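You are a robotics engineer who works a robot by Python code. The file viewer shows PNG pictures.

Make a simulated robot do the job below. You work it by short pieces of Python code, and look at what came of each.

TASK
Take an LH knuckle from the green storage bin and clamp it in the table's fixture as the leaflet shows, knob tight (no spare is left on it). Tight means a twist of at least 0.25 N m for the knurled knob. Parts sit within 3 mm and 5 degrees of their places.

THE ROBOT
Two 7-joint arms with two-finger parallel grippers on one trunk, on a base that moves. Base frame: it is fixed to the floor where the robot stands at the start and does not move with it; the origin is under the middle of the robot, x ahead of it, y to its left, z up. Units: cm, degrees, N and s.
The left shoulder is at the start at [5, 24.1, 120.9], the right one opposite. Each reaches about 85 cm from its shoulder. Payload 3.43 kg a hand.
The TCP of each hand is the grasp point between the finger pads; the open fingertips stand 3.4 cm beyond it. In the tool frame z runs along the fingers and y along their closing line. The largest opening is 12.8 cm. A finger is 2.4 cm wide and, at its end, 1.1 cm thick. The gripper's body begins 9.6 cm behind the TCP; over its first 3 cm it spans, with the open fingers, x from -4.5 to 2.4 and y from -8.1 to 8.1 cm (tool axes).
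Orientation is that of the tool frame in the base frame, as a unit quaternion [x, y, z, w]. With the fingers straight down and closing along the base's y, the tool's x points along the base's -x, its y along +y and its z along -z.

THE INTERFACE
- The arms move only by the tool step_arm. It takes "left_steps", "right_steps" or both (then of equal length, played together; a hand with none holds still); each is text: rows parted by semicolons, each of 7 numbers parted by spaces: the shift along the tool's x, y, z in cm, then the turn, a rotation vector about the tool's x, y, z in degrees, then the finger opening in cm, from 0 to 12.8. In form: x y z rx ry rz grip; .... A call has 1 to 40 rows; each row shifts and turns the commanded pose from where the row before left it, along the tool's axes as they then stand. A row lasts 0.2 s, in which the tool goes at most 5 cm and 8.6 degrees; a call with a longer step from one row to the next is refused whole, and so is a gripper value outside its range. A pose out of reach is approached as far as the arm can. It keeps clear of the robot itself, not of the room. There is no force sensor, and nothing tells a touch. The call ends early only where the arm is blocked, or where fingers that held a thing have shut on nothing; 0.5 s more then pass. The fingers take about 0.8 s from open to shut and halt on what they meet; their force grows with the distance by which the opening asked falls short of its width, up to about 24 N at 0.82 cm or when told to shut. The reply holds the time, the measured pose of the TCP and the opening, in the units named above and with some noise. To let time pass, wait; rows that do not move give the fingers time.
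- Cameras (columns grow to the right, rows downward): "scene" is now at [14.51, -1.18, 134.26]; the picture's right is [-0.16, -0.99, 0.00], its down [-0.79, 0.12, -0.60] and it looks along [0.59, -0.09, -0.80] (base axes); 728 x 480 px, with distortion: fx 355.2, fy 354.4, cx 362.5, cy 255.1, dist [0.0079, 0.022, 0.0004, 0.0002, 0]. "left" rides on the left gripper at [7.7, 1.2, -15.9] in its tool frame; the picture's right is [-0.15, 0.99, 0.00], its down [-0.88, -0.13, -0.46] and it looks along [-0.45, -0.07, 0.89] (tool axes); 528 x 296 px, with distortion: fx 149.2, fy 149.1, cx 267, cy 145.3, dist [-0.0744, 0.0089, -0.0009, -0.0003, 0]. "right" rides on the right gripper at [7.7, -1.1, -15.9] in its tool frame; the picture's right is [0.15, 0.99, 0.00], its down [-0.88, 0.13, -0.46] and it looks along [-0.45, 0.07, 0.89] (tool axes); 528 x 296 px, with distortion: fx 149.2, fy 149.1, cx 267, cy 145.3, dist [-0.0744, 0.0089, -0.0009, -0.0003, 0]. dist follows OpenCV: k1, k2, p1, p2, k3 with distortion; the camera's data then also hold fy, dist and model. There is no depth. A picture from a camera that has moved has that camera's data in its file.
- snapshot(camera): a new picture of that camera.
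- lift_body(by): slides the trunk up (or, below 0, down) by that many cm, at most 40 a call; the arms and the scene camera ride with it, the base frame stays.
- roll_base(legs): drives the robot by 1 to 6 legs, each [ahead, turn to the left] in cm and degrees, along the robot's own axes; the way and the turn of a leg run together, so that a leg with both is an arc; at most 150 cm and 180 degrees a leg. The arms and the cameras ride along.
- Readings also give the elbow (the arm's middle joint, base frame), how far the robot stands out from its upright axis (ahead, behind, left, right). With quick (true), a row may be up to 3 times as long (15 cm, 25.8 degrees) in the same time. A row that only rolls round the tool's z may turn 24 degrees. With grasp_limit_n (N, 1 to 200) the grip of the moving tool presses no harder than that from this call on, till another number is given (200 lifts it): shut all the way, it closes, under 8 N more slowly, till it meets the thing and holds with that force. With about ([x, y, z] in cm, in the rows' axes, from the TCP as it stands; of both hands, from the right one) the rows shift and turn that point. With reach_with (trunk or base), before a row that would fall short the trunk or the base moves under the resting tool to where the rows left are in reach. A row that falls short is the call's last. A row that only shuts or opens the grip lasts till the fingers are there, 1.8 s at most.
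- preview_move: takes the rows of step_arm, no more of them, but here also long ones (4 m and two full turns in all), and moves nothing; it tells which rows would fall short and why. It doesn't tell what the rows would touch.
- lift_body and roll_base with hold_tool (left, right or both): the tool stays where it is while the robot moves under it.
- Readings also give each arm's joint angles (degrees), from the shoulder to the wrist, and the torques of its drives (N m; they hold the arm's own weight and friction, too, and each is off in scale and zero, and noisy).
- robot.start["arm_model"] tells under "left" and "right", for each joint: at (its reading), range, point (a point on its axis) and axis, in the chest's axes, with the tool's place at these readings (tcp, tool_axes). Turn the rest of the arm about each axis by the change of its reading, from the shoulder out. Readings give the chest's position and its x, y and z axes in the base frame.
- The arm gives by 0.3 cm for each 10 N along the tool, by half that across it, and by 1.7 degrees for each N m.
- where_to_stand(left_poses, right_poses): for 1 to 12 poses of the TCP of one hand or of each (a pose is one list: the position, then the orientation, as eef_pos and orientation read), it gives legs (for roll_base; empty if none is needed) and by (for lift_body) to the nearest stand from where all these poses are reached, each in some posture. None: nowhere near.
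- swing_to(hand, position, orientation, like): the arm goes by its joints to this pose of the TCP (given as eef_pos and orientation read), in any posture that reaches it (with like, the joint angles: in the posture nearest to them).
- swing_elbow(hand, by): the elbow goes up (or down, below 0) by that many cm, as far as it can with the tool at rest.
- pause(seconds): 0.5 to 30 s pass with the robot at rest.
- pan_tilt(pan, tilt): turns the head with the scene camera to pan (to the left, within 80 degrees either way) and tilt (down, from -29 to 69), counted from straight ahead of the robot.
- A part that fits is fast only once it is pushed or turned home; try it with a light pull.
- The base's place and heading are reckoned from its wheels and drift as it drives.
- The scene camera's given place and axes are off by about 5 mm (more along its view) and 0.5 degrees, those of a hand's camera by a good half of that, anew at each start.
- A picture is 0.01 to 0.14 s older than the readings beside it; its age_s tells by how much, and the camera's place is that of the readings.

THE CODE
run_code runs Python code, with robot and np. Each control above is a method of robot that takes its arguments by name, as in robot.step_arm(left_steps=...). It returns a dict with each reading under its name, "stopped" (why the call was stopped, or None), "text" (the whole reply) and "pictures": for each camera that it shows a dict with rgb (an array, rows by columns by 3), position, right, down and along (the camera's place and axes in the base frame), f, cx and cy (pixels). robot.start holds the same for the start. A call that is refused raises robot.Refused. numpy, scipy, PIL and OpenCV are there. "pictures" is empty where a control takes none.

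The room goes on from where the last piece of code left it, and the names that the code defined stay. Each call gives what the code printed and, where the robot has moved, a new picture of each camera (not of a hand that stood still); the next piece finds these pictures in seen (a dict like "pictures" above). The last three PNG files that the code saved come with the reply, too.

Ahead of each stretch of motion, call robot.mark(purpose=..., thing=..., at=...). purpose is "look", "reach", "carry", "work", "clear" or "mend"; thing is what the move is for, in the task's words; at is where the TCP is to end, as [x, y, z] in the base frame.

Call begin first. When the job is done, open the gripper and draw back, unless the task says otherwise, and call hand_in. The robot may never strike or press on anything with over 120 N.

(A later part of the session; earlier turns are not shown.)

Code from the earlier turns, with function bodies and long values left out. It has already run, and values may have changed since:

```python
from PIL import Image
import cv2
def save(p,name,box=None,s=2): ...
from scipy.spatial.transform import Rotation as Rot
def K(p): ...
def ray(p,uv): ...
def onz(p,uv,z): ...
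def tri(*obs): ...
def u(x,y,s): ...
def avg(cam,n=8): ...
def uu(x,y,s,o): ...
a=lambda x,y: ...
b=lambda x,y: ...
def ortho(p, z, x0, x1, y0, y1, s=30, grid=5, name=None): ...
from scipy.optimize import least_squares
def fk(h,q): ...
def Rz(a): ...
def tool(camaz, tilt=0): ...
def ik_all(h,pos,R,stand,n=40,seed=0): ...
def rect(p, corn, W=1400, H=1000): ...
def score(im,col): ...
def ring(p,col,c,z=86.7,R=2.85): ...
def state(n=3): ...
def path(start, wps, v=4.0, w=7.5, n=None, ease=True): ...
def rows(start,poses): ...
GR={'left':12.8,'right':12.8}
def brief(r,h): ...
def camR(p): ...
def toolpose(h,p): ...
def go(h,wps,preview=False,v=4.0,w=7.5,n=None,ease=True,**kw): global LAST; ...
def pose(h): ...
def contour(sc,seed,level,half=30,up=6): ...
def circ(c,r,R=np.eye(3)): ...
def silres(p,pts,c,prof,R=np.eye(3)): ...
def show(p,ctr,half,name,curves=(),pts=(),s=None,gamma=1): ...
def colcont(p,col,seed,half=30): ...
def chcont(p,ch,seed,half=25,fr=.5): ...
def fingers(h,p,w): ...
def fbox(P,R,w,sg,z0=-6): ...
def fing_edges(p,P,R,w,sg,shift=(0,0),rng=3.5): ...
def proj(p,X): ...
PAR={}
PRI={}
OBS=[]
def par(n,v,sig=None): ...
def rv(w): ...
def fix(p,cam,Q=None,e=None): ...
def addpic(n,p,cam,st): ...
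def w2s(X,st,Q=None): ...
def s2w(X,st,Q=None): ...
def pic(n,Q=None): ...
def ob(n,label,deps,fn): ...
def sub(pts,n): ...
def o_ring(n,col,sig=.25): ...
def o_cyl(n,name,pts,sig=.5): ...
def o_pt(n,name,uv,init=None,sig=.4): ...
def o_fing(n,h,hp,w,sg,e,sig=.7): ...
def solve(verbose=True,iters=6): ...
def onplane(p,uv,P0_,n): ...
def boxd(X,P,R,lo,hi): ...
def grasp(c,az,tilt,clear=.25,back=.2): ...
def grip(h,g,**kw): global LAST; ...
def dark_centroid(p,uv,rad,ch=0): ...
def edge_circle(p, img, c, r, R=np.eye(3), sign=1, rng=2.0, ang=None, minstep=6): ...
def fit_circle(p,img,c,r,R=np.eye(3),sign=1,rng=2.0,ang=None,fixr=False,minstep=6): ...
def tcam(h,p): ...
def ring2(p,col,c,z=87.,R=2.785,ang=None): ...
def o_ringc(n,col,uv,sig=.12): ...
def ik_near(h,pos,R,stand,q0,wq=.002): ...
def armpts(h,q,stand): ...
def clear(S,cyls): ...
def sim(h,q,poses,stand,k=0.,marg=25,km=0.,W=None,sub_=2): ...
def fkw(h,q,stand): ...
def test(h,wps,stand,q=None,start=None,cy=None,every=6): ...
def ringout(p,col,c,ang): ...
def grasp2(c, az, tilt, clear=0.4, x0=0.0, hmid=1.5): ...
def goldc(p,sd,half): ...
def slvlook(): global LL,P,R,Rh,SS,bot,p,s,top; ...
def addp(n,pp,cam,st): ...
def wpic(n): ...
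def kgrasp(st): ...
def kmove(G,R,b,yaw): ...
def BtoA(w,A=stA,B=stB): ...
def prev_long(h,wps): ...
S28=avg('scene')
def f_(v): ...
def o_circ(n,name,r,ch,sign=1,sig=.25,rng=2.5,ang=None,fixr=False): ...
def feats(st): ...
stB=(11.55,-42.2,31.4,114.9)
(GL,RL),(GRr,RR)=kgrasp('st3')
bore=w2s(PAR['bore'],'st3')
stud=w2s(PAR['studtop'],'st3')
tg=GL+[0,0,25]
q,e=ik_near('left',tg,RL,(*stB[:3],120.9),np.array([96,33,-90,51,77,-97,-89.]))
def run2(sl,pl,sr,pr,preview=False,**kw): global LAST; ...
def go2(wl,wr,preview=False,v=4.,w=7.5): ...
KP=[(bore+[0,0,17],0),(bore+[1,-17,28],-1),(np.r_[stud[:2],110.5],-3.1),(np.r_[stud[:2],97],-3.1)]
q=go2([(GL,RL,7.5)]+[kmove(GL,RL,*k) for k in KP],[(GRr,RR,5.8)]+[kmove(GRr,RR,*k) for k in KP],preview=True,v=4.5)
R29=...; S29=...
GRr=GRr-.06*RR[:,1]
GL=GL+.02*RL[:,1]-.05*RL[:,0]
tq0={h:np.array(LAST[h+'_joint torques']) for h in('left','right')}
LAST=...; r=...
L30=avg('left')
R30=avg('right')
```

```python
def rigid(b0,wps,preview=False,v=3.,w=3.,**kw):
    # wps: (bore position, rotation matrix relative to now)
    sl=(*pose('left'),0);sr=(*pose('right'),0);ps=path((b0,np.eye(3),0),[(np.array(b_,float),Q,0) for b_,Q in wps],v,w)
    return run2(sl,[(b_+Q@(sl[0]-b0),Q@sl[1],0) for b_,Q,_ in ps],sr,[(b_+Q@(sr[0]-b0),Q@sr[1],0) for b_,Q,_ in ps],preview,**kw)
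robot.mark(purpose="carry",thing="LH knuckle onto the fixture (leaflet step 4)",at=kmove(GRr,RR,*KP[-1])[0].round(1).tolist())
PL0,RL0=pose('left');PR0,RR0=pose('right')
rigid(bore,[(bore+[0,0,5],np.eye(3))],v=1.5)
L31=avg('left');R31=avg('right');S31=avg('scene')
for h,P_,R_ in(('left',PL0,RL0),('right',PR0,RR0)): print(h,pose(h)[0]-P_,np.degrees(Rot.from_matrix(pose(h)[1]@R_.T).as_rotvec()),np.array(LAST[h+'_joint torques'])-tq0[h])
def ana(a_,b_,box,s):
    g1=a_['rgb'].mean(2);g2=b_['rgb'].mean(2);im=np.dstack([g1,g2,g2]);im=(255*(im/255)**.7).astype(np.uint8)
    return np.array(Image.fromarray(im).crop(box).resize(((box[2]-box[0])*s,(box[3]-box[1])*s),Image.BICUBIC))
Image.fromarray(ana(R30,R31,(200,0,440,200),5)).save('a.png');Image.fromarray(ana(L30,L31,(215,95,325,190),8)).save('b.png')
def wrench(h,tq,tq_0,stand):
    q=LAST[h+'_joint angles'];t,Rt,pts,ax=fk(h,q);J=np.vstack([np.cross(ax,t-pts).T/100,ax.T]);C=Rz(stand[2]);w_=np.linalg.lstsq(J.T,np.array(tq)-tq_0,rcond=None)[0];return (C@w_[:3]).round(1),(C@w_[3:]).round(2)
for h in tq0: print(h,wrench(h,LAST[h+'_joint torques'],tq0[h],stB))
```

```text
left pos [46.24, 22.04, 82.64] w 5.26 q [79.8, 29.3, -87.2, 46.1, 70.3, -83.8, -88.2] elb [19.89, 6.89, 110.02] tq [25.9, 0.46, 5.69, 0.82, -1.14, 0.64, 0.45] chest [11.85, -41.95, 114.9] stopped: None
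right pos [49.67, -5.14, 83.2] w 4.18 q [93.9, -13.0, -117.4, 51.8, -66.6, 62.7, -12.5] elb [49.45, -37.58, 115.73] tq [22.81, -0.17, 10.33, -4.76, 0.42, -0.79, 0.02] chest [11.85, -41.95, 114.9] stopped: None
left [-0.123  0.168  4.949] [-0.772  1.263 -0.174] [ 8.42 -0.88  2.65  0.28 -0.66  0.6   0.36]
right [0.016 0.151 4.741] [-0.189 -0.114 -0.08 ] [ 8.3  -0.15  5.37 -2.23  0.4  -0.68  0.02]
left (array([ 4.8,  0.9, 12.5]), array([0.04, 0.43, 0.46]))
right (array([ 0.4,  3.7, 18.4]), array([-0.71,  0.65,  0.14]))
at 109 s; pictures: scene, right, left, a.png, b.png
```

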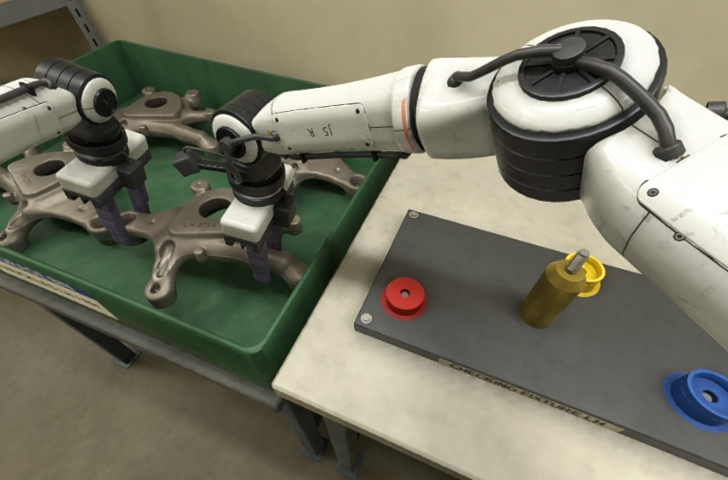

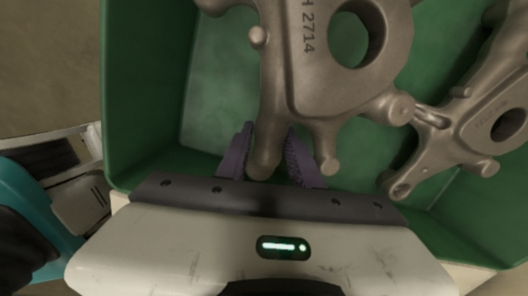

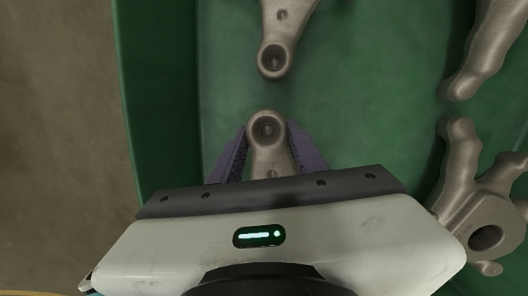

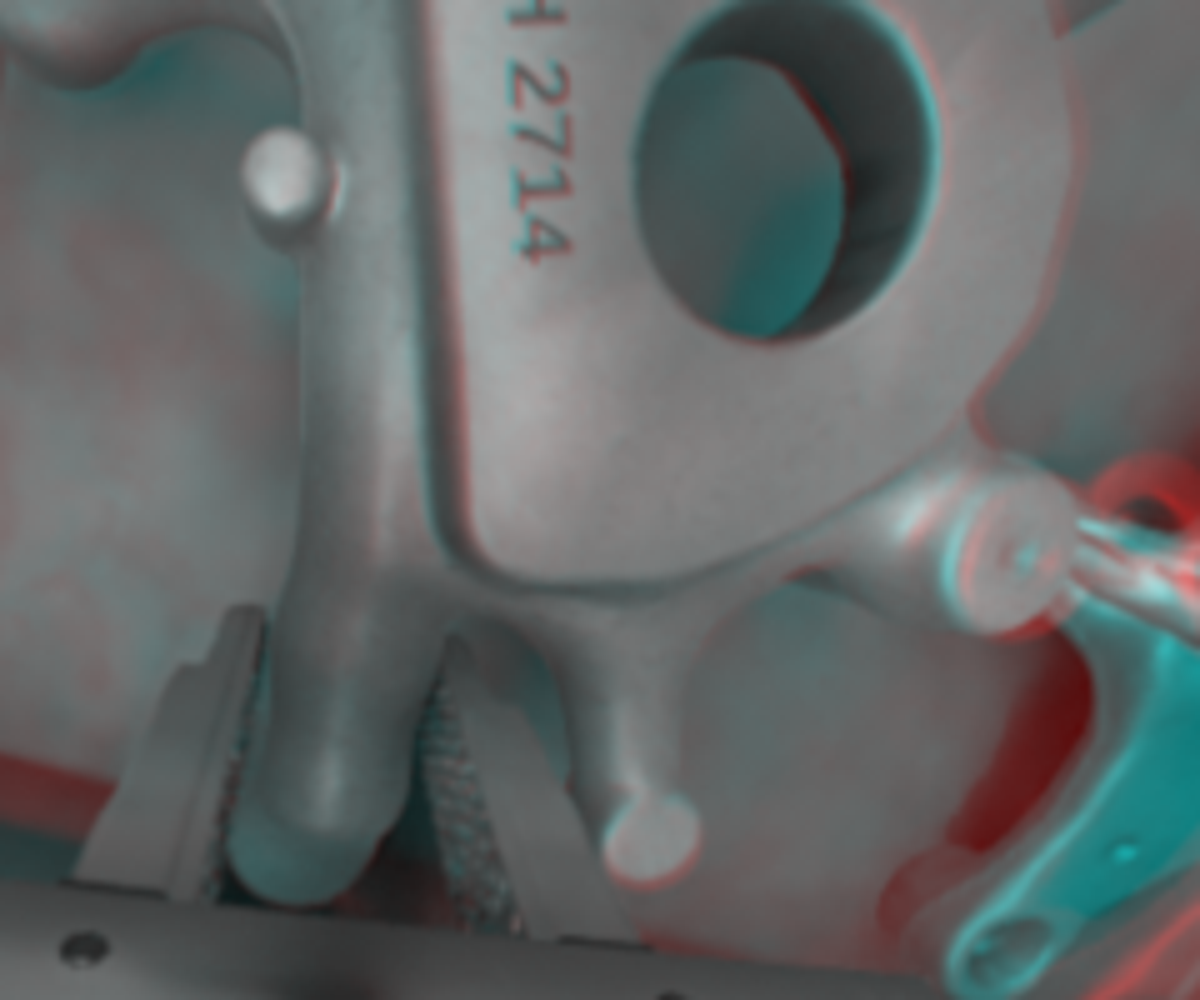

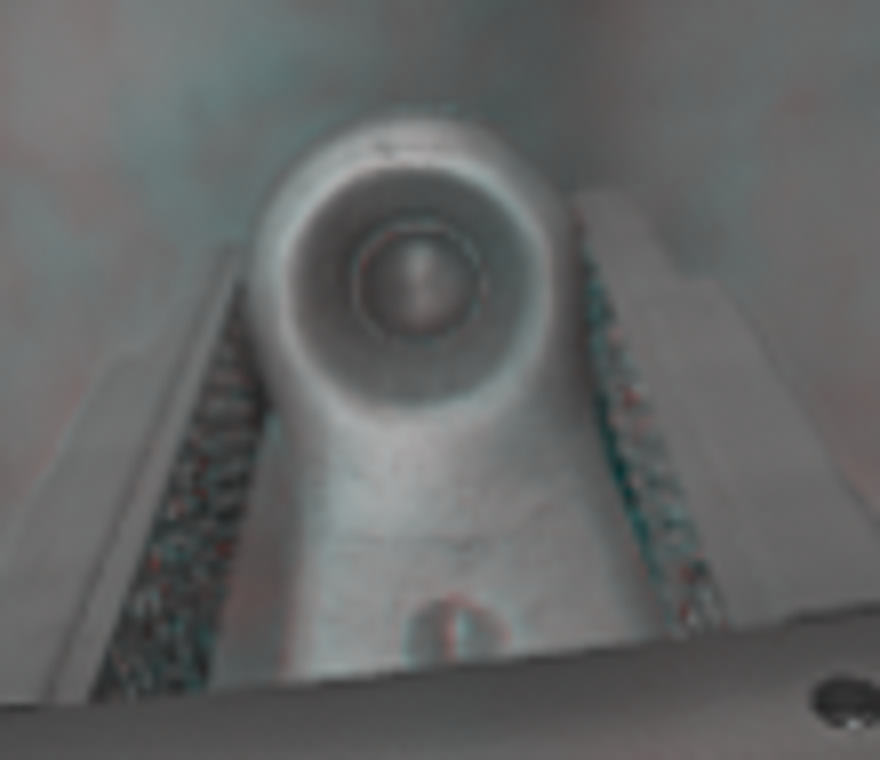

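```python
CMD={'left':(GL+RL@RL0.T@np.array([0,0,5.]),RL,0),'right':(GRr+RR@RR0.T@np.array([0,0,5.]),RR,0)}
def rigid(b0,wps,preview=False,v=3.,w=3.,**kw):
    sl,sr=CMD['left'],CMD['right'];ps=path((b0,np.eye(3),0),[(np.array(b_,float),Q,0) for b_,Q in wps],v,w)
    pl=[(b_+Q@(sl[0]-b0),Q@sl[1],0) for b_,Q,_ in ps];pr=[(b_+Q@(sr[0]-b0),Q@sr[1],0) for b_,Q,_ in ps]
    r=run2(sl,pl,sr,pr,preview,**kw)
    if not preview: CMD['left'],CMD['right']=pl[-1],pr[-1]
    return r
KN=['bore','keye','bossL','bossM','bossR','nub','tie'];KM={k:w2s(PAR[k],'st3')-bore for k in KN}
def track(a_,b_,uv,half):
    x,y=np.round(uv).astype(int);y0=max(0,y-half);g1=a_['rgb'][...,0].astype(np.float32);g2=b_['rgb'][...,0].astype(np.float32)
    W=np.array([[1,0,x-half],[0,1,y0]],np.float32);cc,W=cv2.findTransformECC(g1[y0:y+half,x-half:x+half],g2,W,cv2.MOTION_TRANSLATION,(3,60,1e-5),None,1)
    return np.array([W[0,2]-(x-half),W[1,2]-y0]),cc
def inhand(Rn,Ln):
    # knuckle pose from both hand cameras, relative to the pictures at the grasp
    obs=[]
    for h,ref,new_,fs in(('right',R30,Rn,(('bore',32),('nub',8),('bossR',8),('bossM',11))),('left',L30,Ln,(('keye',14),))):
        q0=fix(ref,h);q1=fix(new_,h)
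        for k,half in fs:
            uv=proj(q0,bore+KM[k])[0];d,cc=track(ref,new_,uv,half);obs.append((q1,k,uv+d,1 if h=='right' else .5));print(k,d.round(2),round(cc,2),end=' | ')
    Pl,Rl=toolpose('left',Ln);eyeL=Pl+Rl@RL0.T@(bore+KM['keye']-PL0);Pr,Rr=toolpose('right',Rn);b0=Pr+Rr@RR0.T@(bore-PR0)
    f=least_squares(lambda v:np.r_[np.concatenate([(proj(q,v[:3]+rv(v[3:])@KM[k])[0]-uv)*w_ for q,k,uv,w_ in obs]),2*((v[:3]+rv(v[3:])@KM['keye'])[2]-eyeL[2])],[*b0,0,0,0]);print();print('knuckle',f.x,np.std(f.fun).round(2));return f.x
kp=inhand(R31,L31)
b0=bore+[0,0,5];lev=rv([0,-.8,0])
wps=[(bore+[0,0,17],lev),(bore+[1,-17,28],Rz(-1)@lev),(np.r_[stud[:2],110.8],Rz(-3.1)@lev)]
q=rigid(b0,wps+[(np.r_[stud[:2],97],Rz(-3.1)@lev)],preview=True)
if 'fall short' not in q['text']:
    rigid(b0,wps,v=3)
    L32=avg('left');R32=avg('right');S32=avg('scene')
    for h in CMD: print(h,pose(h)[0]-CMD[h][0],np.degrees(Rot.from_matrix(pose(h)[1]@CMD[h][1].T).as_rotvec()))
    kp=inhand(R32,L32);print(stud)
```

```text
bore [-1.18  1.17] 0.94 | nub [0.09 0.26] 1.0 | bossR [-0.23 -2.3 ] 0.98 | bossM [-3.72 -1.63] 0.96 | keye [-0.22 -0.06] 0.99 | 
knuckle [52.588  7.134 85.673  0.168  2.191  0.518] 0.18
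30 rows every row is in reach
left pos [50.09, -29.69, 107.5] w 5.24 q [118.6, -14.7, -93.6, 66.7, 113.2, -104.1, -30.3] elb [30.54, -13.97, 128.74] tq [18.66, 9.33, 4.72, -4.63, -2.25, -1.31, 0.28] chest [11.8, -42.09, 114.92] stopped: None
right pos [52.14, -56.97, 107.79] w 4.18 q [141.9, 89.6, -102.8, 131.4, -59.4, 110.3, -18.8] elb [46.11, -85.59, 116.25] tq [7.12, -8.96, 8.71, -5.48, 0.34, 0.45, -0.04] chest [11.8, -42.09, 114.92] stopped: None
left [ 0.208 -0.09   0.11 ] [-0.722  1.647 -0.637]
right [ 0.186  0.092 -0.291] [-0.024  0.36   0.095]
bore [-0.16  2.73] 0.41 | nub [1.4  1.14] 0.81 | Traceback (most recent call last):
  File "code66", line 31, in <module>
    kp=inhand(R32,L32);print(stud)
  File "code66", line 20, in inhand
    uv=proj(q0,bore+KM[k])[0];d,cc=track(ref,new_,uv,half);obs.append((q1,k,uv+d,1 if h=='right' else .5));print(k,d.round(2),round(cc,2),end=' | ')
                                   ~~~~~^^^^^^^^^^^^^^^^^^
  File "code66", line 12, in track
    W=np.array([[1,0,x-half],[0,1,y0]],np.float32);cc,W=cv2.findTransformECC(g1[y0:y+half,x-half:x+half],g2,W,cv2.MOTION_TRANSLATION,(3,60,1e-5),None,1)
                                                        ~~~~~~~~~~~~~~~~~~~~^^^^^^^^^^^^^^^^^^^^^^^^^^^^^^^^^^^^^^^^^^^^^^^^^^^^^^^^^^^^^^^^^^^^^^^^^^^^
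cv2.error: OpenCV(4.12.0) /io/opencv/modules/video/src/ecc.cpp:589: error: (-7:Iterations do not converge) The algorithm stopped before its convergence. The correlation is going to be minimized. Images may be uncorrelated or non-overlapped in function 'findTransformECC'
at 114 s; pictures: scene, right, left
```

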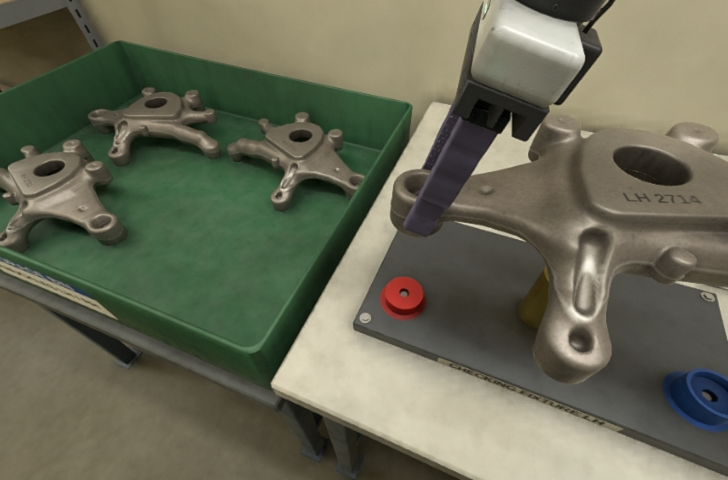

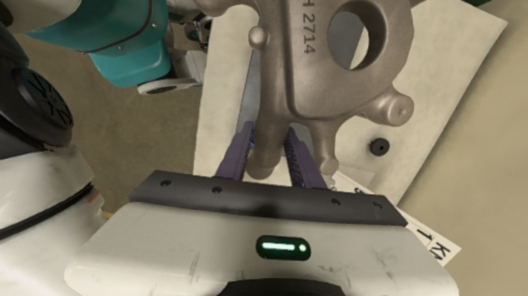

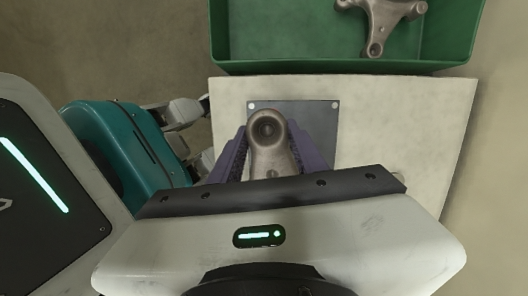

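```python
RAD=dict(bore=2.68,keye=1.74,bossL=1.55,bossM=1.55,bossR=1.2,nub=.7,tie=.7)
def kf(v): 
    Q=rv(v[3:]);return [circ(v[:3]+Q@KM['bore'],2.68,Q),circ(v[:3]+Q@KM['keye'],1.74,Q),np.vstack([circ(v[:3]+Q@KM[k],RAD[k],Q) for k in KN[2:]])]
Pr,Rr=toolpose('right',R32);Q=Rr@RR0.T@rv([0,2.3,0]);kp=np.r_[Pr+Rr@RR0.T@(bore-PR0)+[.08,0,-.27],np.degrees(Rot.from_matrix(Q).as_rotvec())];print(kp)
s=fix(S32,'scene');show(s,(560,240),170,'a.png',kf(kp),s=4,gamma=.75)
show(fix(R32,'right'),(330,100),100,'b.png',kf(kp)+[circ(stud,.48)],s=6,gamma=.75)
show(fix(L32,'left'),(275,135),45,'c.png',kf(kp)[1:2]+[circ(w2s(PAR['hred'],'st3'),2.5)],s=10,gamma=.75);
```

```text
[ 55.694 -44.869 110.19   -0.181   1.485  -3.362]
a.png origin (390, 70) scale 4
b.png origin (230, 0) scale 6
c.png origin (230, 90) scale 10
at 114 s; pictures: a.png, b.png, c.png
```

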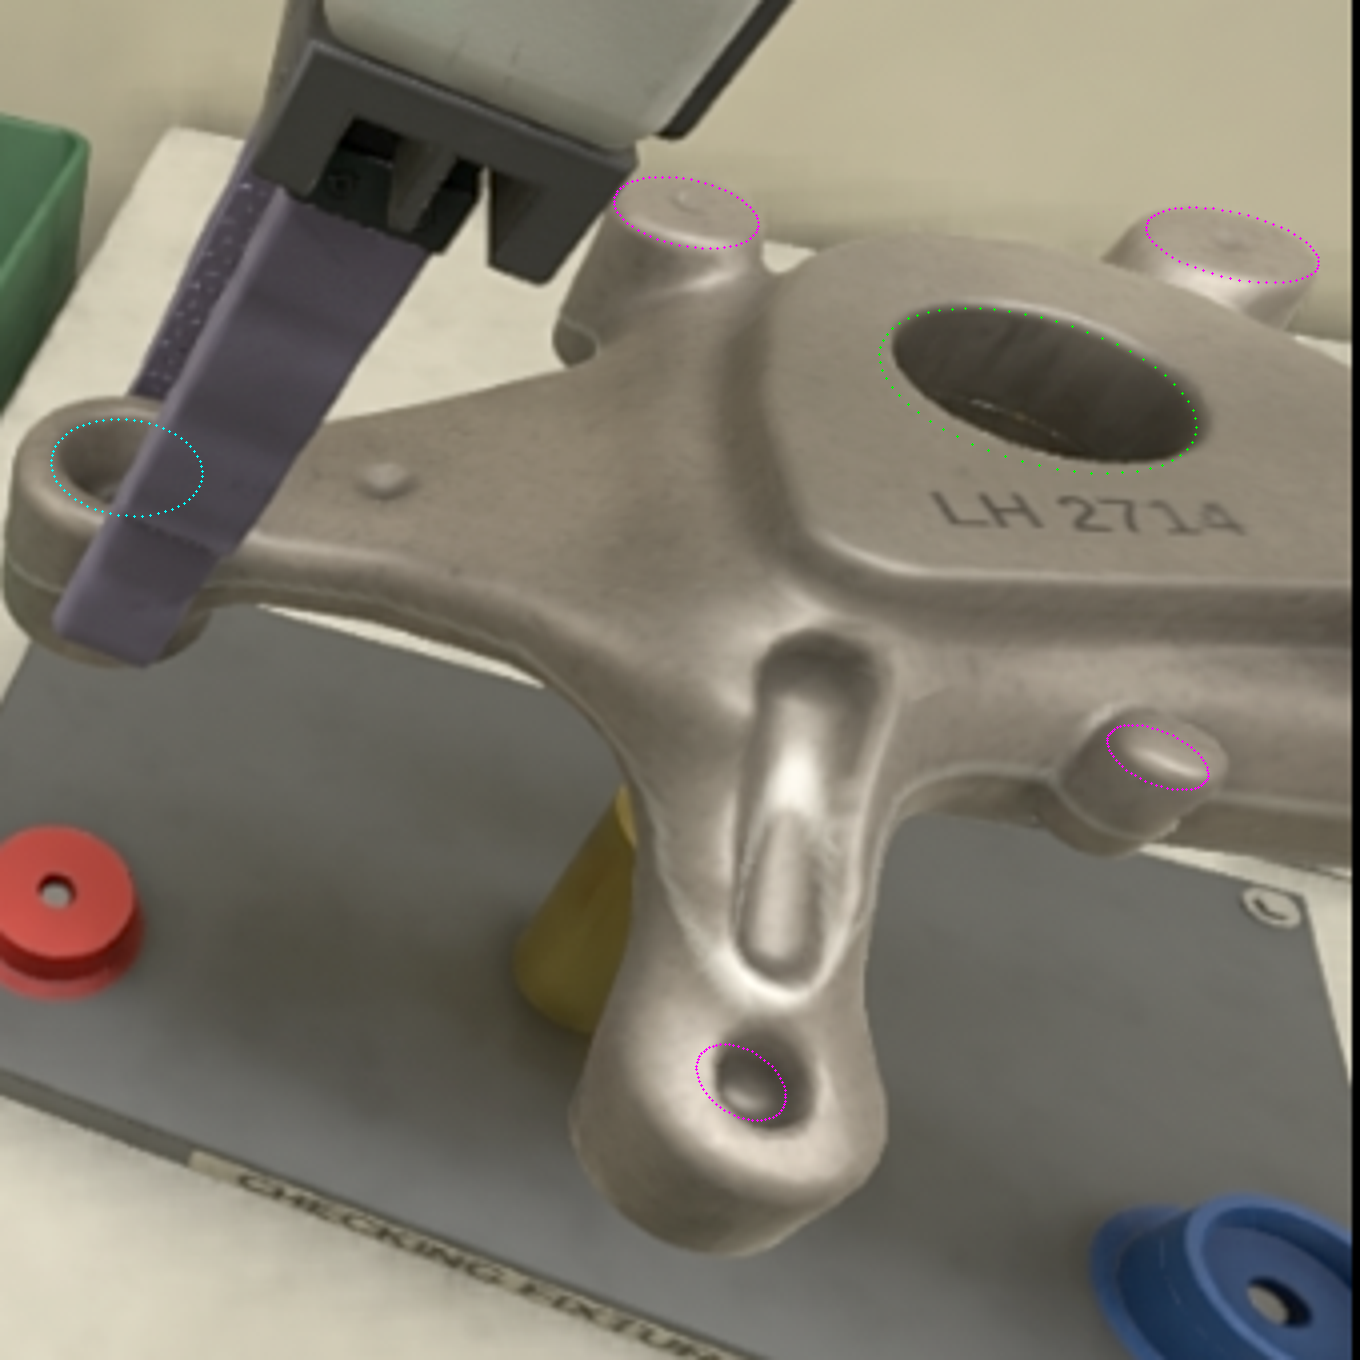

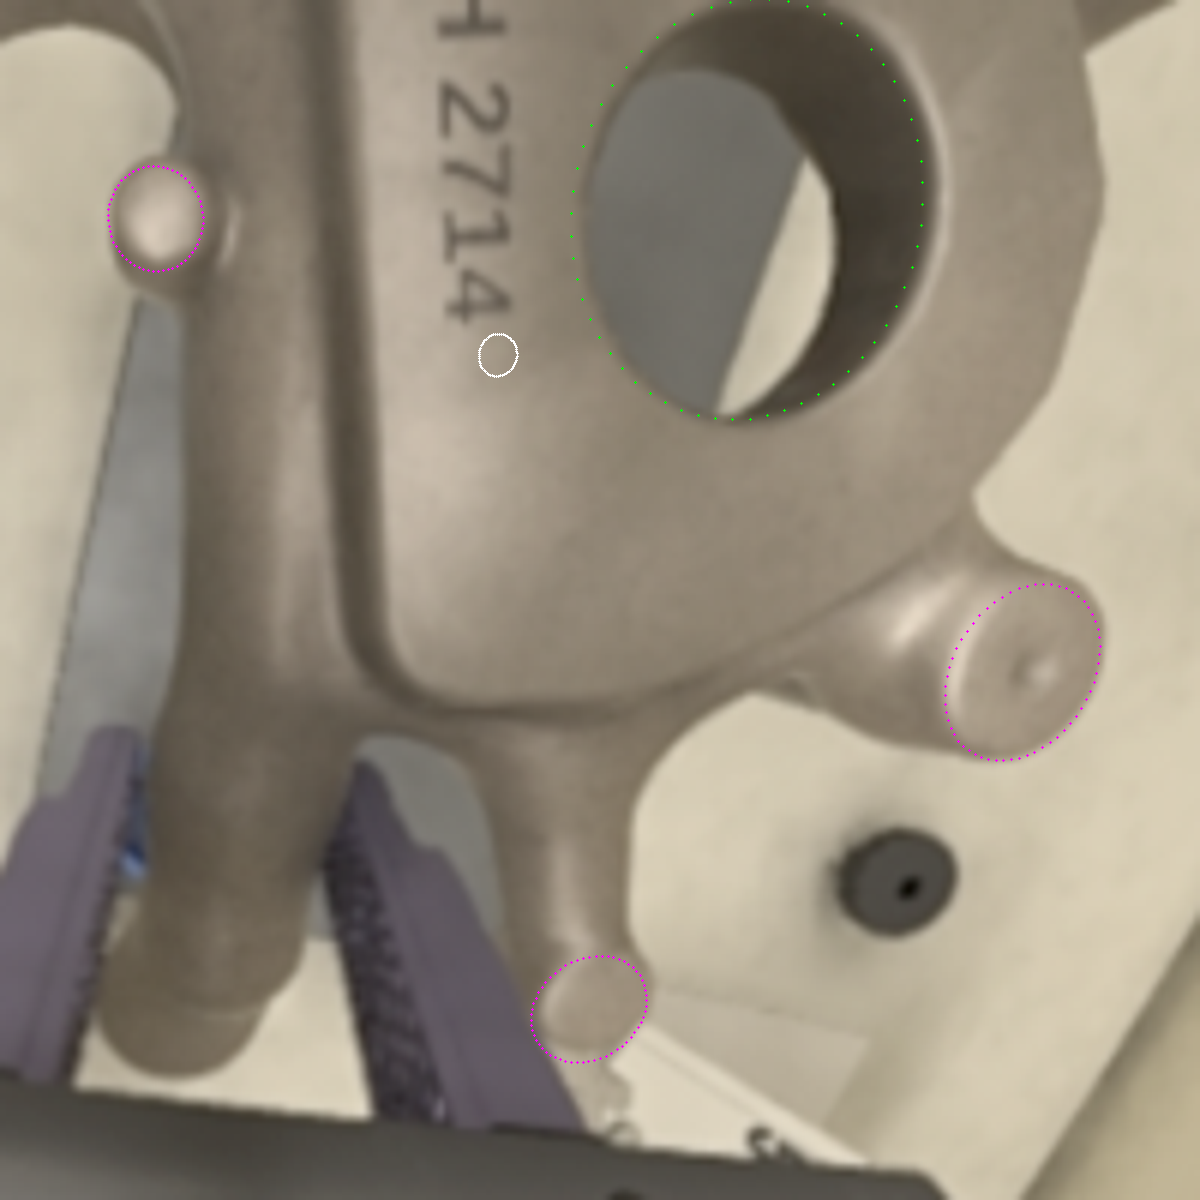

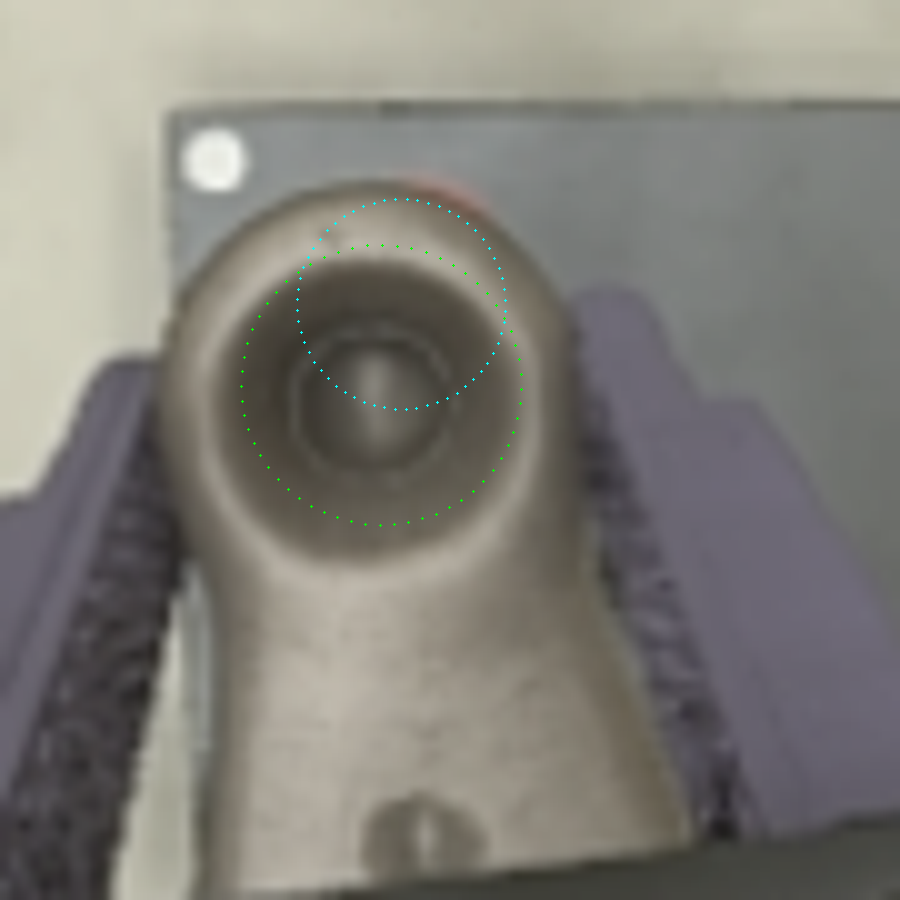

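```python
def regscene(n,S):
    addp(n,S,'scene','st3');PRI['e'+n]=(np.zeros(6),np.array([.12]*3+[.05]*3))
    for k,r_,ch,sg in(('hred',.65,0,1),('hblue',.65,2,1),('scrFL',.72,1,-1),('scrBR',.72,1,-1)):
        q=pic(n);c=w2s(PAR[k],'st3')
        try: f=fit_circle(q,score(q['rgb'],'red' if k=='hred' else 'blue') if k[0]=='h' else q['rgb'][...,1],c,r_,sign=sg,rng=2.5,minstep=3)
        except Exception as e: continue
        print(k,(f[0]-c).round(2),round(f[1],2),f[2],round(f[3],2),end=' | ')
        if f[2]>45 and f[3]<.4 and abs(f[1]-r_)<.13: o_pt(n,k,proj(q,f[0])[0],sig=.3 if k[0]=='h' else .5)
    print()
regscene('S29',S29);regscene('S32',S32)
o_pt('S29','studtop',proj(pic('S29'),fit_circle(pic('S29'),score(S29['rgb'],'yellow'),stud,.48,ang=lambda a:-20<a<150,fixr=True)[0])[0],sig=.5)
solve(['st3','eS32','eS29','studtop','scene'],3);stud=w2s(PAR['studtop'],'st3');print(stud)
s=pic('S32');qr=fix(R32,'right');ql=fix(L32,'left');Q=rv(kp[3:])
obs=[(s,0,k,uu(*xy,4,(390,70)),w_) for k,xy,w_ in(('bossL',(688,209),1),('bossM',(1231,243),1),('nub',(1163,752),.5),('tie',(763,1082),.25))]
obs.append((s,0,'bore',proj(s,fit_circle(s,s['rgb'][...,0],kp[:3],2.68,Q,rng=4)[0])[0],1.5))
obs+=[(qr,1,k,uu(*xy,6,(230,0)),1) for k,xy in(('nub',(160,216)),('bossM',(1031,668)),('bossR',(595,1005)))]
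obs.append((qr,1,'bore',proj(qr,fit_circle(qr,qr['rgb'][...,0],kp[:3],2.68,Q,rng=4)[0])[0],1.5))
obs.append((ql,2,'keye',proj(fix(L30,'left'),bore+KM['keye'])[0]+track(L30,L32,(267,131),10)[0],1.5))
def kfit(obs,k0):
    def f_(v):
        e=[np.zeros(3),v[6:9],v[9:12]]
        return np.r_[np.concatenate([(proj(q,v[:3]+e[i]+rv(v[3:6])@KM[k])[0]-uv)*w_ for q,i,k,uv,w_ in obs]),v[6:]/.15]
    f=least_squares(f_,np.r_[k0,np.zeros(6)],loss='soft_l1');print(f.x,f.fun.round(1));return f.x[:6]
kp=kfit(obs,kp)
FT=dict(red=np.r_[KM['keye'][:2],-8.4],yellow=np.r_[KM['bossM'][:2],-8.4],blue=np.array([-2.2,-17.43,-8.4]))
def kerr(kp):
    for c in FT: print(c,kp[:3]+rv(kp[3:])@FT[c]-w2s([*PAR['ring'+c],88.6],'st3'))
    print('bore',kp[:3]-stud)
kerr(kp)
q=fix(R29,'right');show(q,(262,150),22,'a.png',[circ(bore+FT['blue']+[0,0,z],1.75) for z in(0,2)],gamma=.6);
```

```text
hred [-0.02  0.01  0.  ] 0.57 60 0.16 | hblue [ 0.01 -0.04  0.  ] 0.63 60 0.15 | scrFL [-0.05  0.17  0.  ] 0.74 60 0.08 | scrBR [ 4.66 -1.81  0.  ] 5.45 8 0.48 | 
hred [-0.   -0.03  0.  ] 0.58 60 0.14 | hblue [ 0.   -0.06  0.  ] 0.62 60 0.34 | scrFL [-0.03  0.15  0.  ] 0.74 60 0.08 | scrBR [0.06 0.04 0.  ] 0.73 60 0.16 | 
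scene [ 0.078 -0.048  0.102  0.229 -0.059  0.037] +- [0.05 0.05 0.04 0.04 0.04 0.04]
studtop [ 55.849 -44.379  99.962] +- [0.05 0.04 0.05]
st3 [-0.589 -0.498  0.022] +- [0.07 0.06 0.08]
eS29 [ 0.028 -0.027 -0.009  0.01  -0.002 -0.003] +- [0.07 0.06 0.07 0.05 0.05 0.05]
eS32 [ 0.009  0.008 -0.005 -0.001 -0.001 -0.003] +- [0.07 0.07 0.07 0.05 0.05 0.04]
worst [(5.74, 'S29', 'studtop'), (1.75, 'S0', 'keye'), (1.73, 'S1', 'fing'), (1.49, 'S0', 'nub'), (1.49, 'L13', 'bossM'), (1.11, 'L13', 'keye'), (1.09, 'S17', 'studtop'), (1.08, 'R1', 'bossL')] median 0.32
[ 55.26  -44.877  99.962]
[ 55.747 -44.954 110.346   0.316   2.42   -2.901   0.042   0.109  -0.02
  -0.009  -0.063   0.008] [ 0.6 -0.8 -0.1 -0.1  1.9 -0.5 -0.  -0.3 -0.8  0.7  0.1  0.2 -0.3  0.5
  0.3  0.6 -0.2 -0.5  0.  -0.2  0.3  0.7 -0.1 -0.1 -0.4  0.1]
red [ 0.124  0.046 13.701]
yellow [ 0.146  0.032 12.974]
blue [ 0.19  -0.04  13.369]
bore [ 0.488 -0.077 10.384]
a.png origin (240, 128) scale 20
at 114 s; pictures: a.png
```

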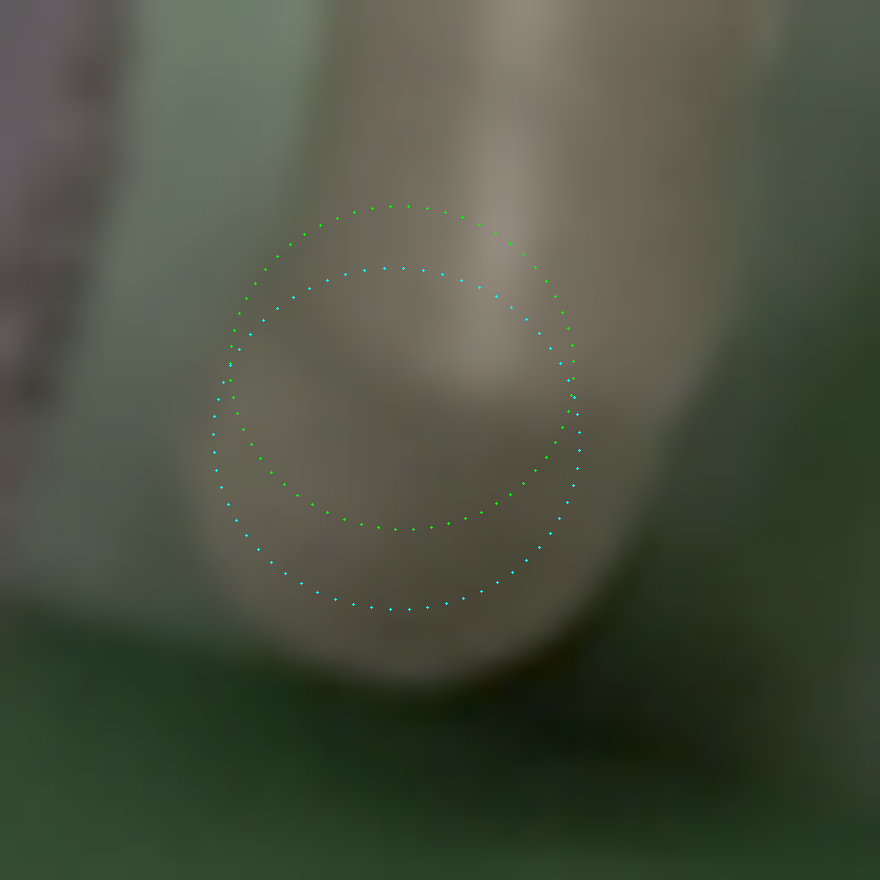

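```python
OBS[:]=[o for o in OBS if not(o[0]=='S29' and o[1]=='studtop')]
Qt=Rz(-3.05)@rv([0,.5,0]);dQ=Qt@rv(kp[3:]).T
tb=np.r_[stud[:2]+[.06,0],98.7]
wps=[(tb+[0,0,7.5],dQ),(tb,dQ)]
q=rigid(kp[:3],wps+[(tb-[0,0,2.3],dQ)],preview=True,v=1.6,w=1)
if 'fall short' not in q['text']:
    rigid(kp[:3],wps,v=1.6,w=1)
    L33=avg('left');R33=avg('right');S33=avg('scene')
    for h in CMD: print(h,pose(h)[0]-CMD[h][0],np.degrees(Rot.from_matrix(pose(h)[1]@CMD[h][1].T).as_rotvec()))
    kp=np.r_[tb,np.degrees(Rot.from_matrix(Qt).as_rotvec())]
    s=dict(pic('S32'));s['rgb']=S33['rgb'];print('scene shift',track(S32,S33,(404,297),25),track(S32,S33,(156,103),25))
    def feet(v): return np.vstack([circ(v[:3]+rv(v[3:])@FT[c],r_,rv(v[3:])) for c,r_ in(('red',2.1),('yellow',1.55),('blue',1.7))])
    show(s,(555,300),175,'a.png',kf(kp)+[feet(kp),circ(stud,.48)],s=4,gamma=.75)
    show(fix(R33,'right'),(330,100),100,'b.png',kf(kp)+[circ(stud,.48),circ([*stud[:2],96.88],1.5)],s=6,gamma=.75)
    show(fix(L33,'left'),(275,135),45,'c.png',kf(kp)[1:2]+[circ(w2s(PAR['hred'],'st3'),2.5)],s=8,gamma=.75)
```

```text
11 rows every row is in reach
left pos [49.75, -29.56, 95.6] w 5.24 q [108.7, -12.8, -102.4, 78.6, 105.6, -90.2, -22.3] elb [31.95, -11.8, 124.11] tq [18.23, 5.67, 5.54, -4.57, -2.02, -1.39, 0.52] chest [11.79, -42.09, 114.95] stopped: None
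right pos [51.73, -56.9, 96.2] w 4.18 q [137.3, 101.3, -120.6, 143.2, -81.5, 98.7, -23.3] elb [42.66, -87.47, 111.26] tq [5.54, -7.7, 9.06, -2.68, -0.07, 0.29, 0.0] chest [11.79, -42.09, 114.95] stopped: None
left [0.092 0.043 0.159] [-0.958  1.411 -0.461]
right [ 0.196  0.176 -0.088] [0.095 0.376 0.315]
scene shift (array([-1.859,  0.478]), 0.3185371760952502) (array([-0.027,  0.431]), 0.9776439425599887)
a.png origin (380, 125) scale 4
b.png origin (230, 0) scale 6
c.png origin (230, 90) scale 8
at 117 s; pictures: scene, right, left, a.png, b.png, c.png
```

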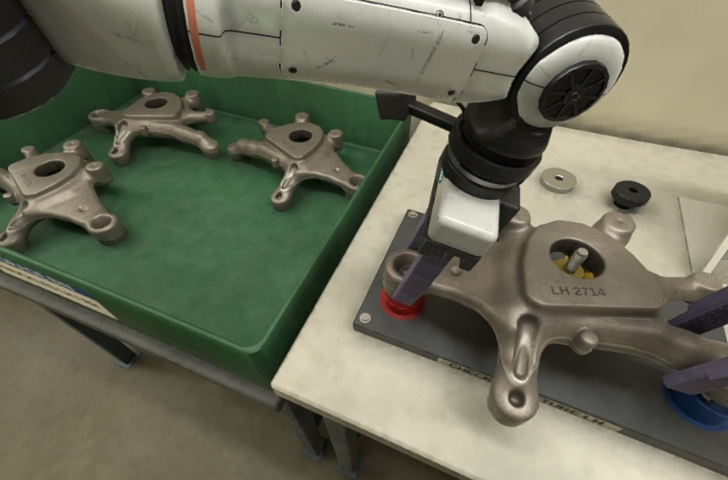

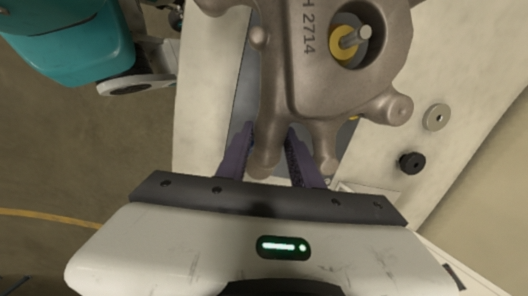

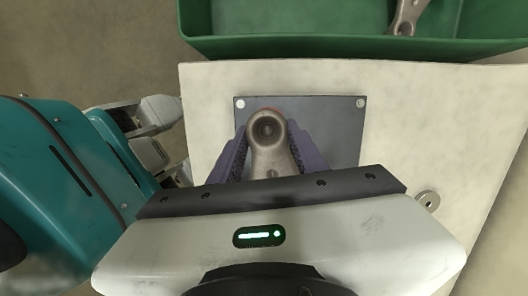

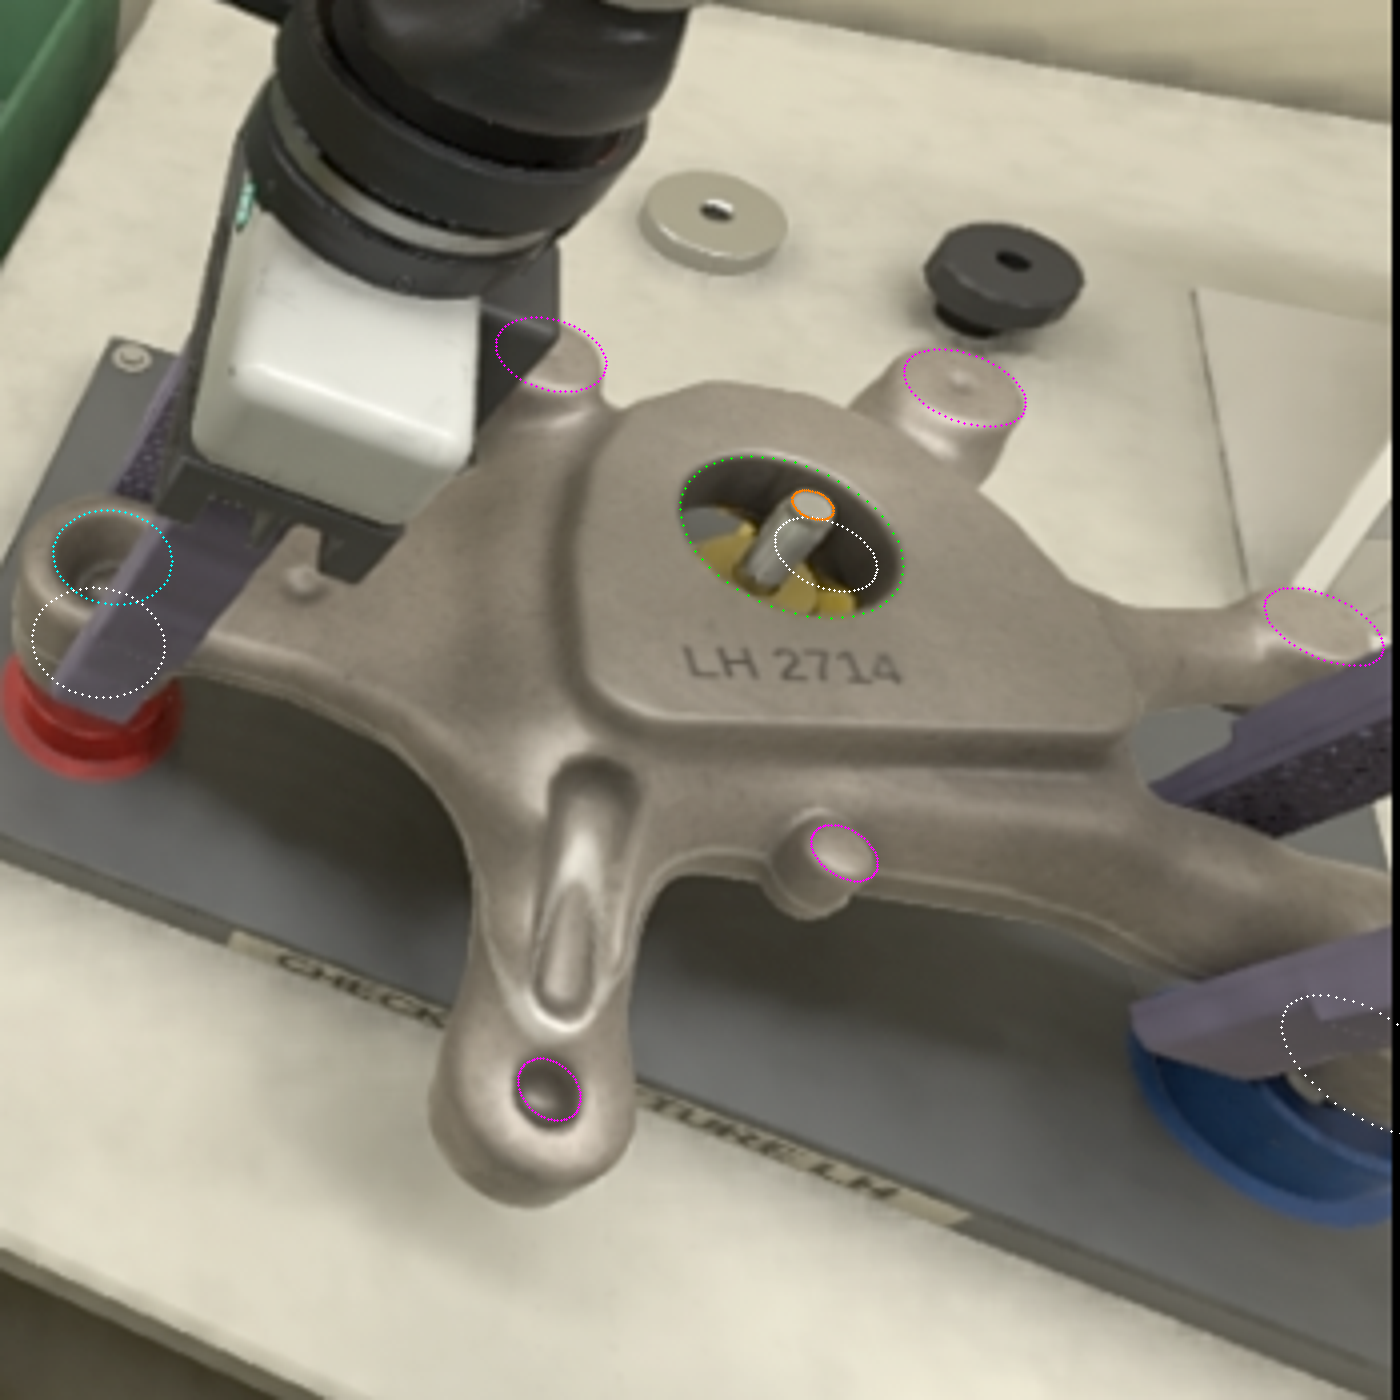

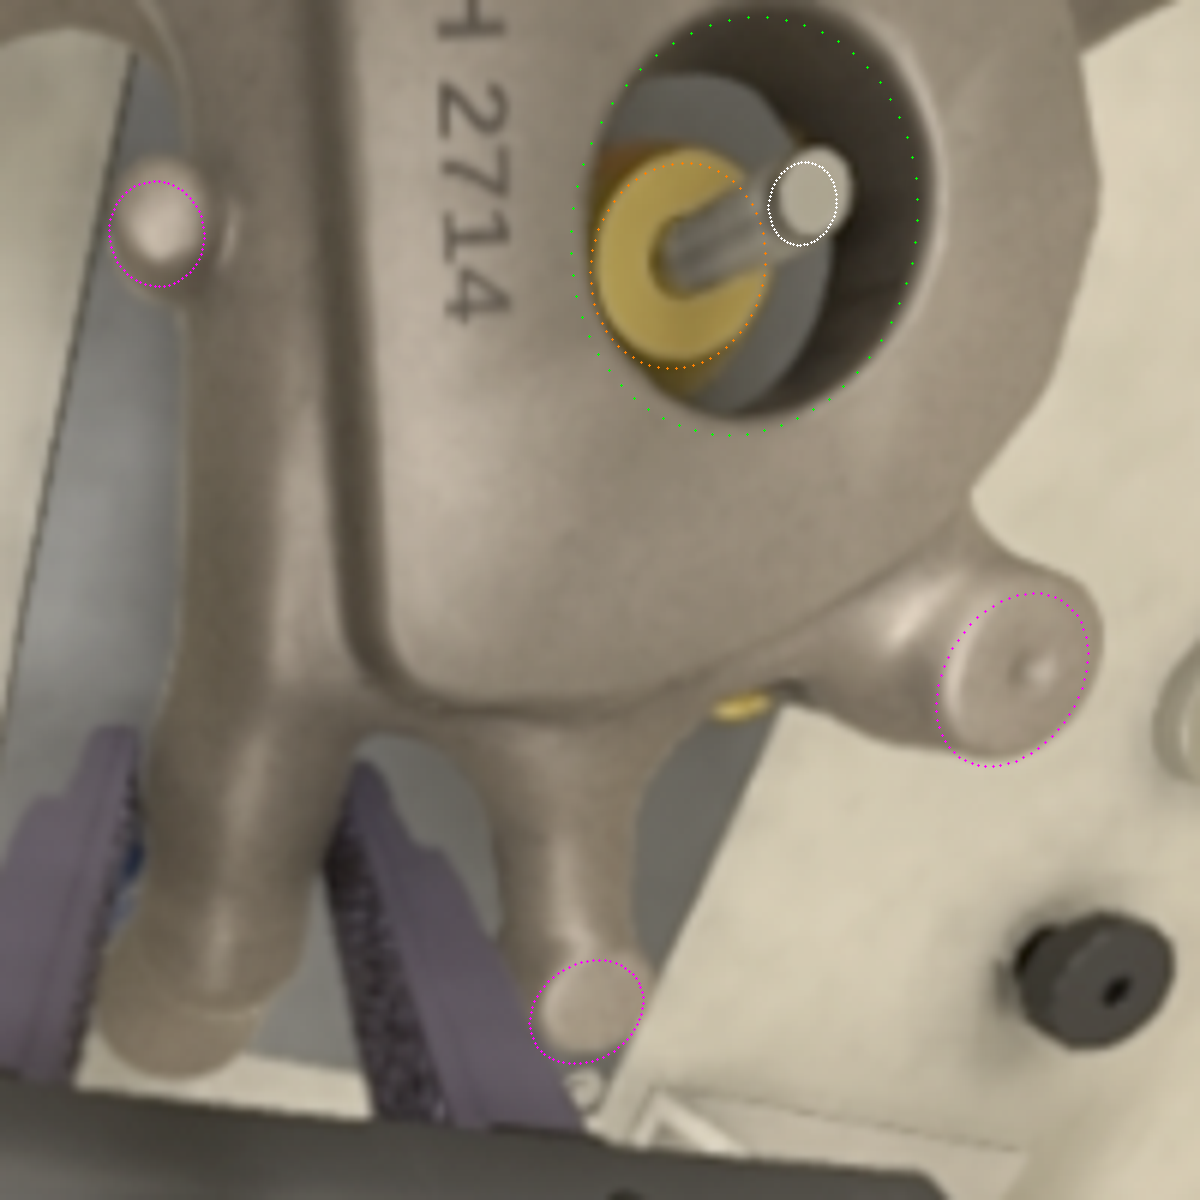

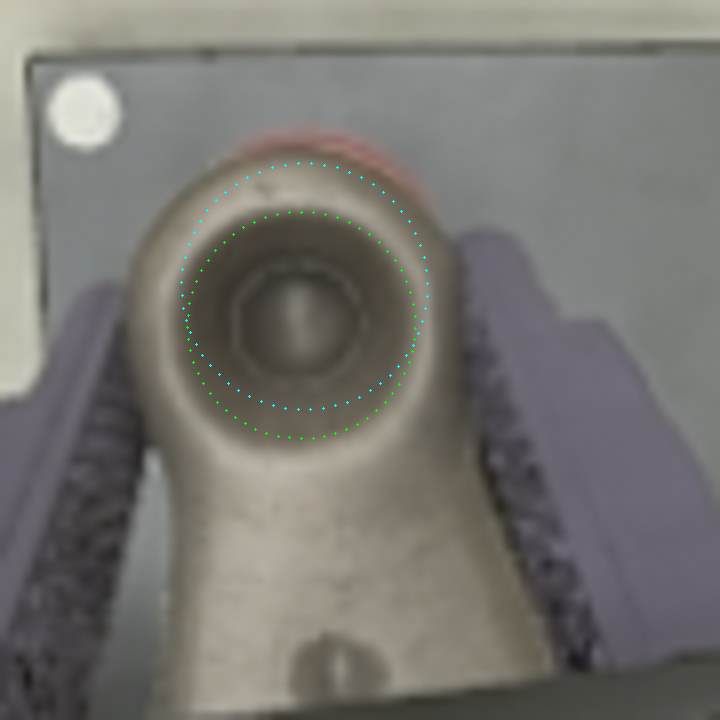

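```python
d=np.array([-.05,-.03,0]);pls={}
for h,sag in(('left',.2),('right',.4)):
    Pc,Rc,_=CMD[h];Rm=pose(h)[1];dr=Rot.from_matrix(Rm@Rc.T).as_rotvec()
    pls[h]=[(Pc+d+[0,0,-z],Rc,0) for z in(.3,.7,1.1,1.4,1.65)]+[(Pc+d+[0,0,-1.7-sag*t],Rot.from_rotvec(dr*t*.8).as_matrix()@Rc,0) for t in(.5,1)]
tqa={h:np.array(LAST[h+'_joint torques']) for h in CMD};pa={h:pose(h) for h in CMD}
run2(CMD['left'],pls['left'],CMD['right'],pls['right'])
for h in CMD:
    CMD[h]=pls[h][-1];print(h,pose(h)[0]-pa[h][0],np.degrees(Rot.from_matrix(pose(h)[1]@pa[h][1].T).as_rotvec()),wrench(h,LAST[h+'_joint torques'],tqa[h],stB))
L34=avg('left');R34=avg('right');S34=avg('scene')
kp=np.r_[stud[:2],97.0,0,0,-3.05];s=dict(pic('S32'));s['rgb']=S34['rgb'];print('scene shift',track(S32,S34,(156,103),25))
show(s,(555,300),175,'a.png',kf(kp)+[feet(kp),circ(stud,.48)],s=4,gamma=.75)
show(fix(R34,'right'),(330,100),100,'b.png',kf(kp)+[circ(stud,.48),circ([*stud[:2],96.88],1.5)],s=6,gamma=.75);
```

```text
left pos [49.74, -29.58, 93.96] w 5.24 q [106.8, -13.0, -103.5, 78.8, 103.9, -88.7, -21.7] elb [32.1, -11.59, 123.04] tq [15.65, 4.92, 4.68, -2.71, -1.0, -1.33, 0.19] chest [11.69, -42.15, 114.91] stopped: None
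right pos [51.63, -56.86, 94.61] w 4.18 q [134.5, 102.0, -122.2, 143.7, -85.1, 96.3, -24.0] elb [42.38, -87.51, 110.69] tq [1.55, -6.03, 4.47, -0.65, 0.85, 0.24, 0.1] chest [11.69, -42.15, 114.91] stopped: None
left [ 0.009 -0.108 -1.555] [-0.227 -0.208  0.089] (array([-5.3,  1.4, -4.8]), array([-0.73, -0.3 , -0.4 ]))
right [ 0.031 -0.089 -1.558] [-0.363 -0.372 -0.075] (array([ -6.2,   1.6, -18.7]), array([ 0.49, -0.64, -0.17]))
scene shift (array([-0.161,  1.057]), 0.7014434030466138)
a.png origin (380, 125) scale 4
b.png origin (230, 0) scale 6
at 119 s; pictures: scene, right, left, a.png, b.png
```

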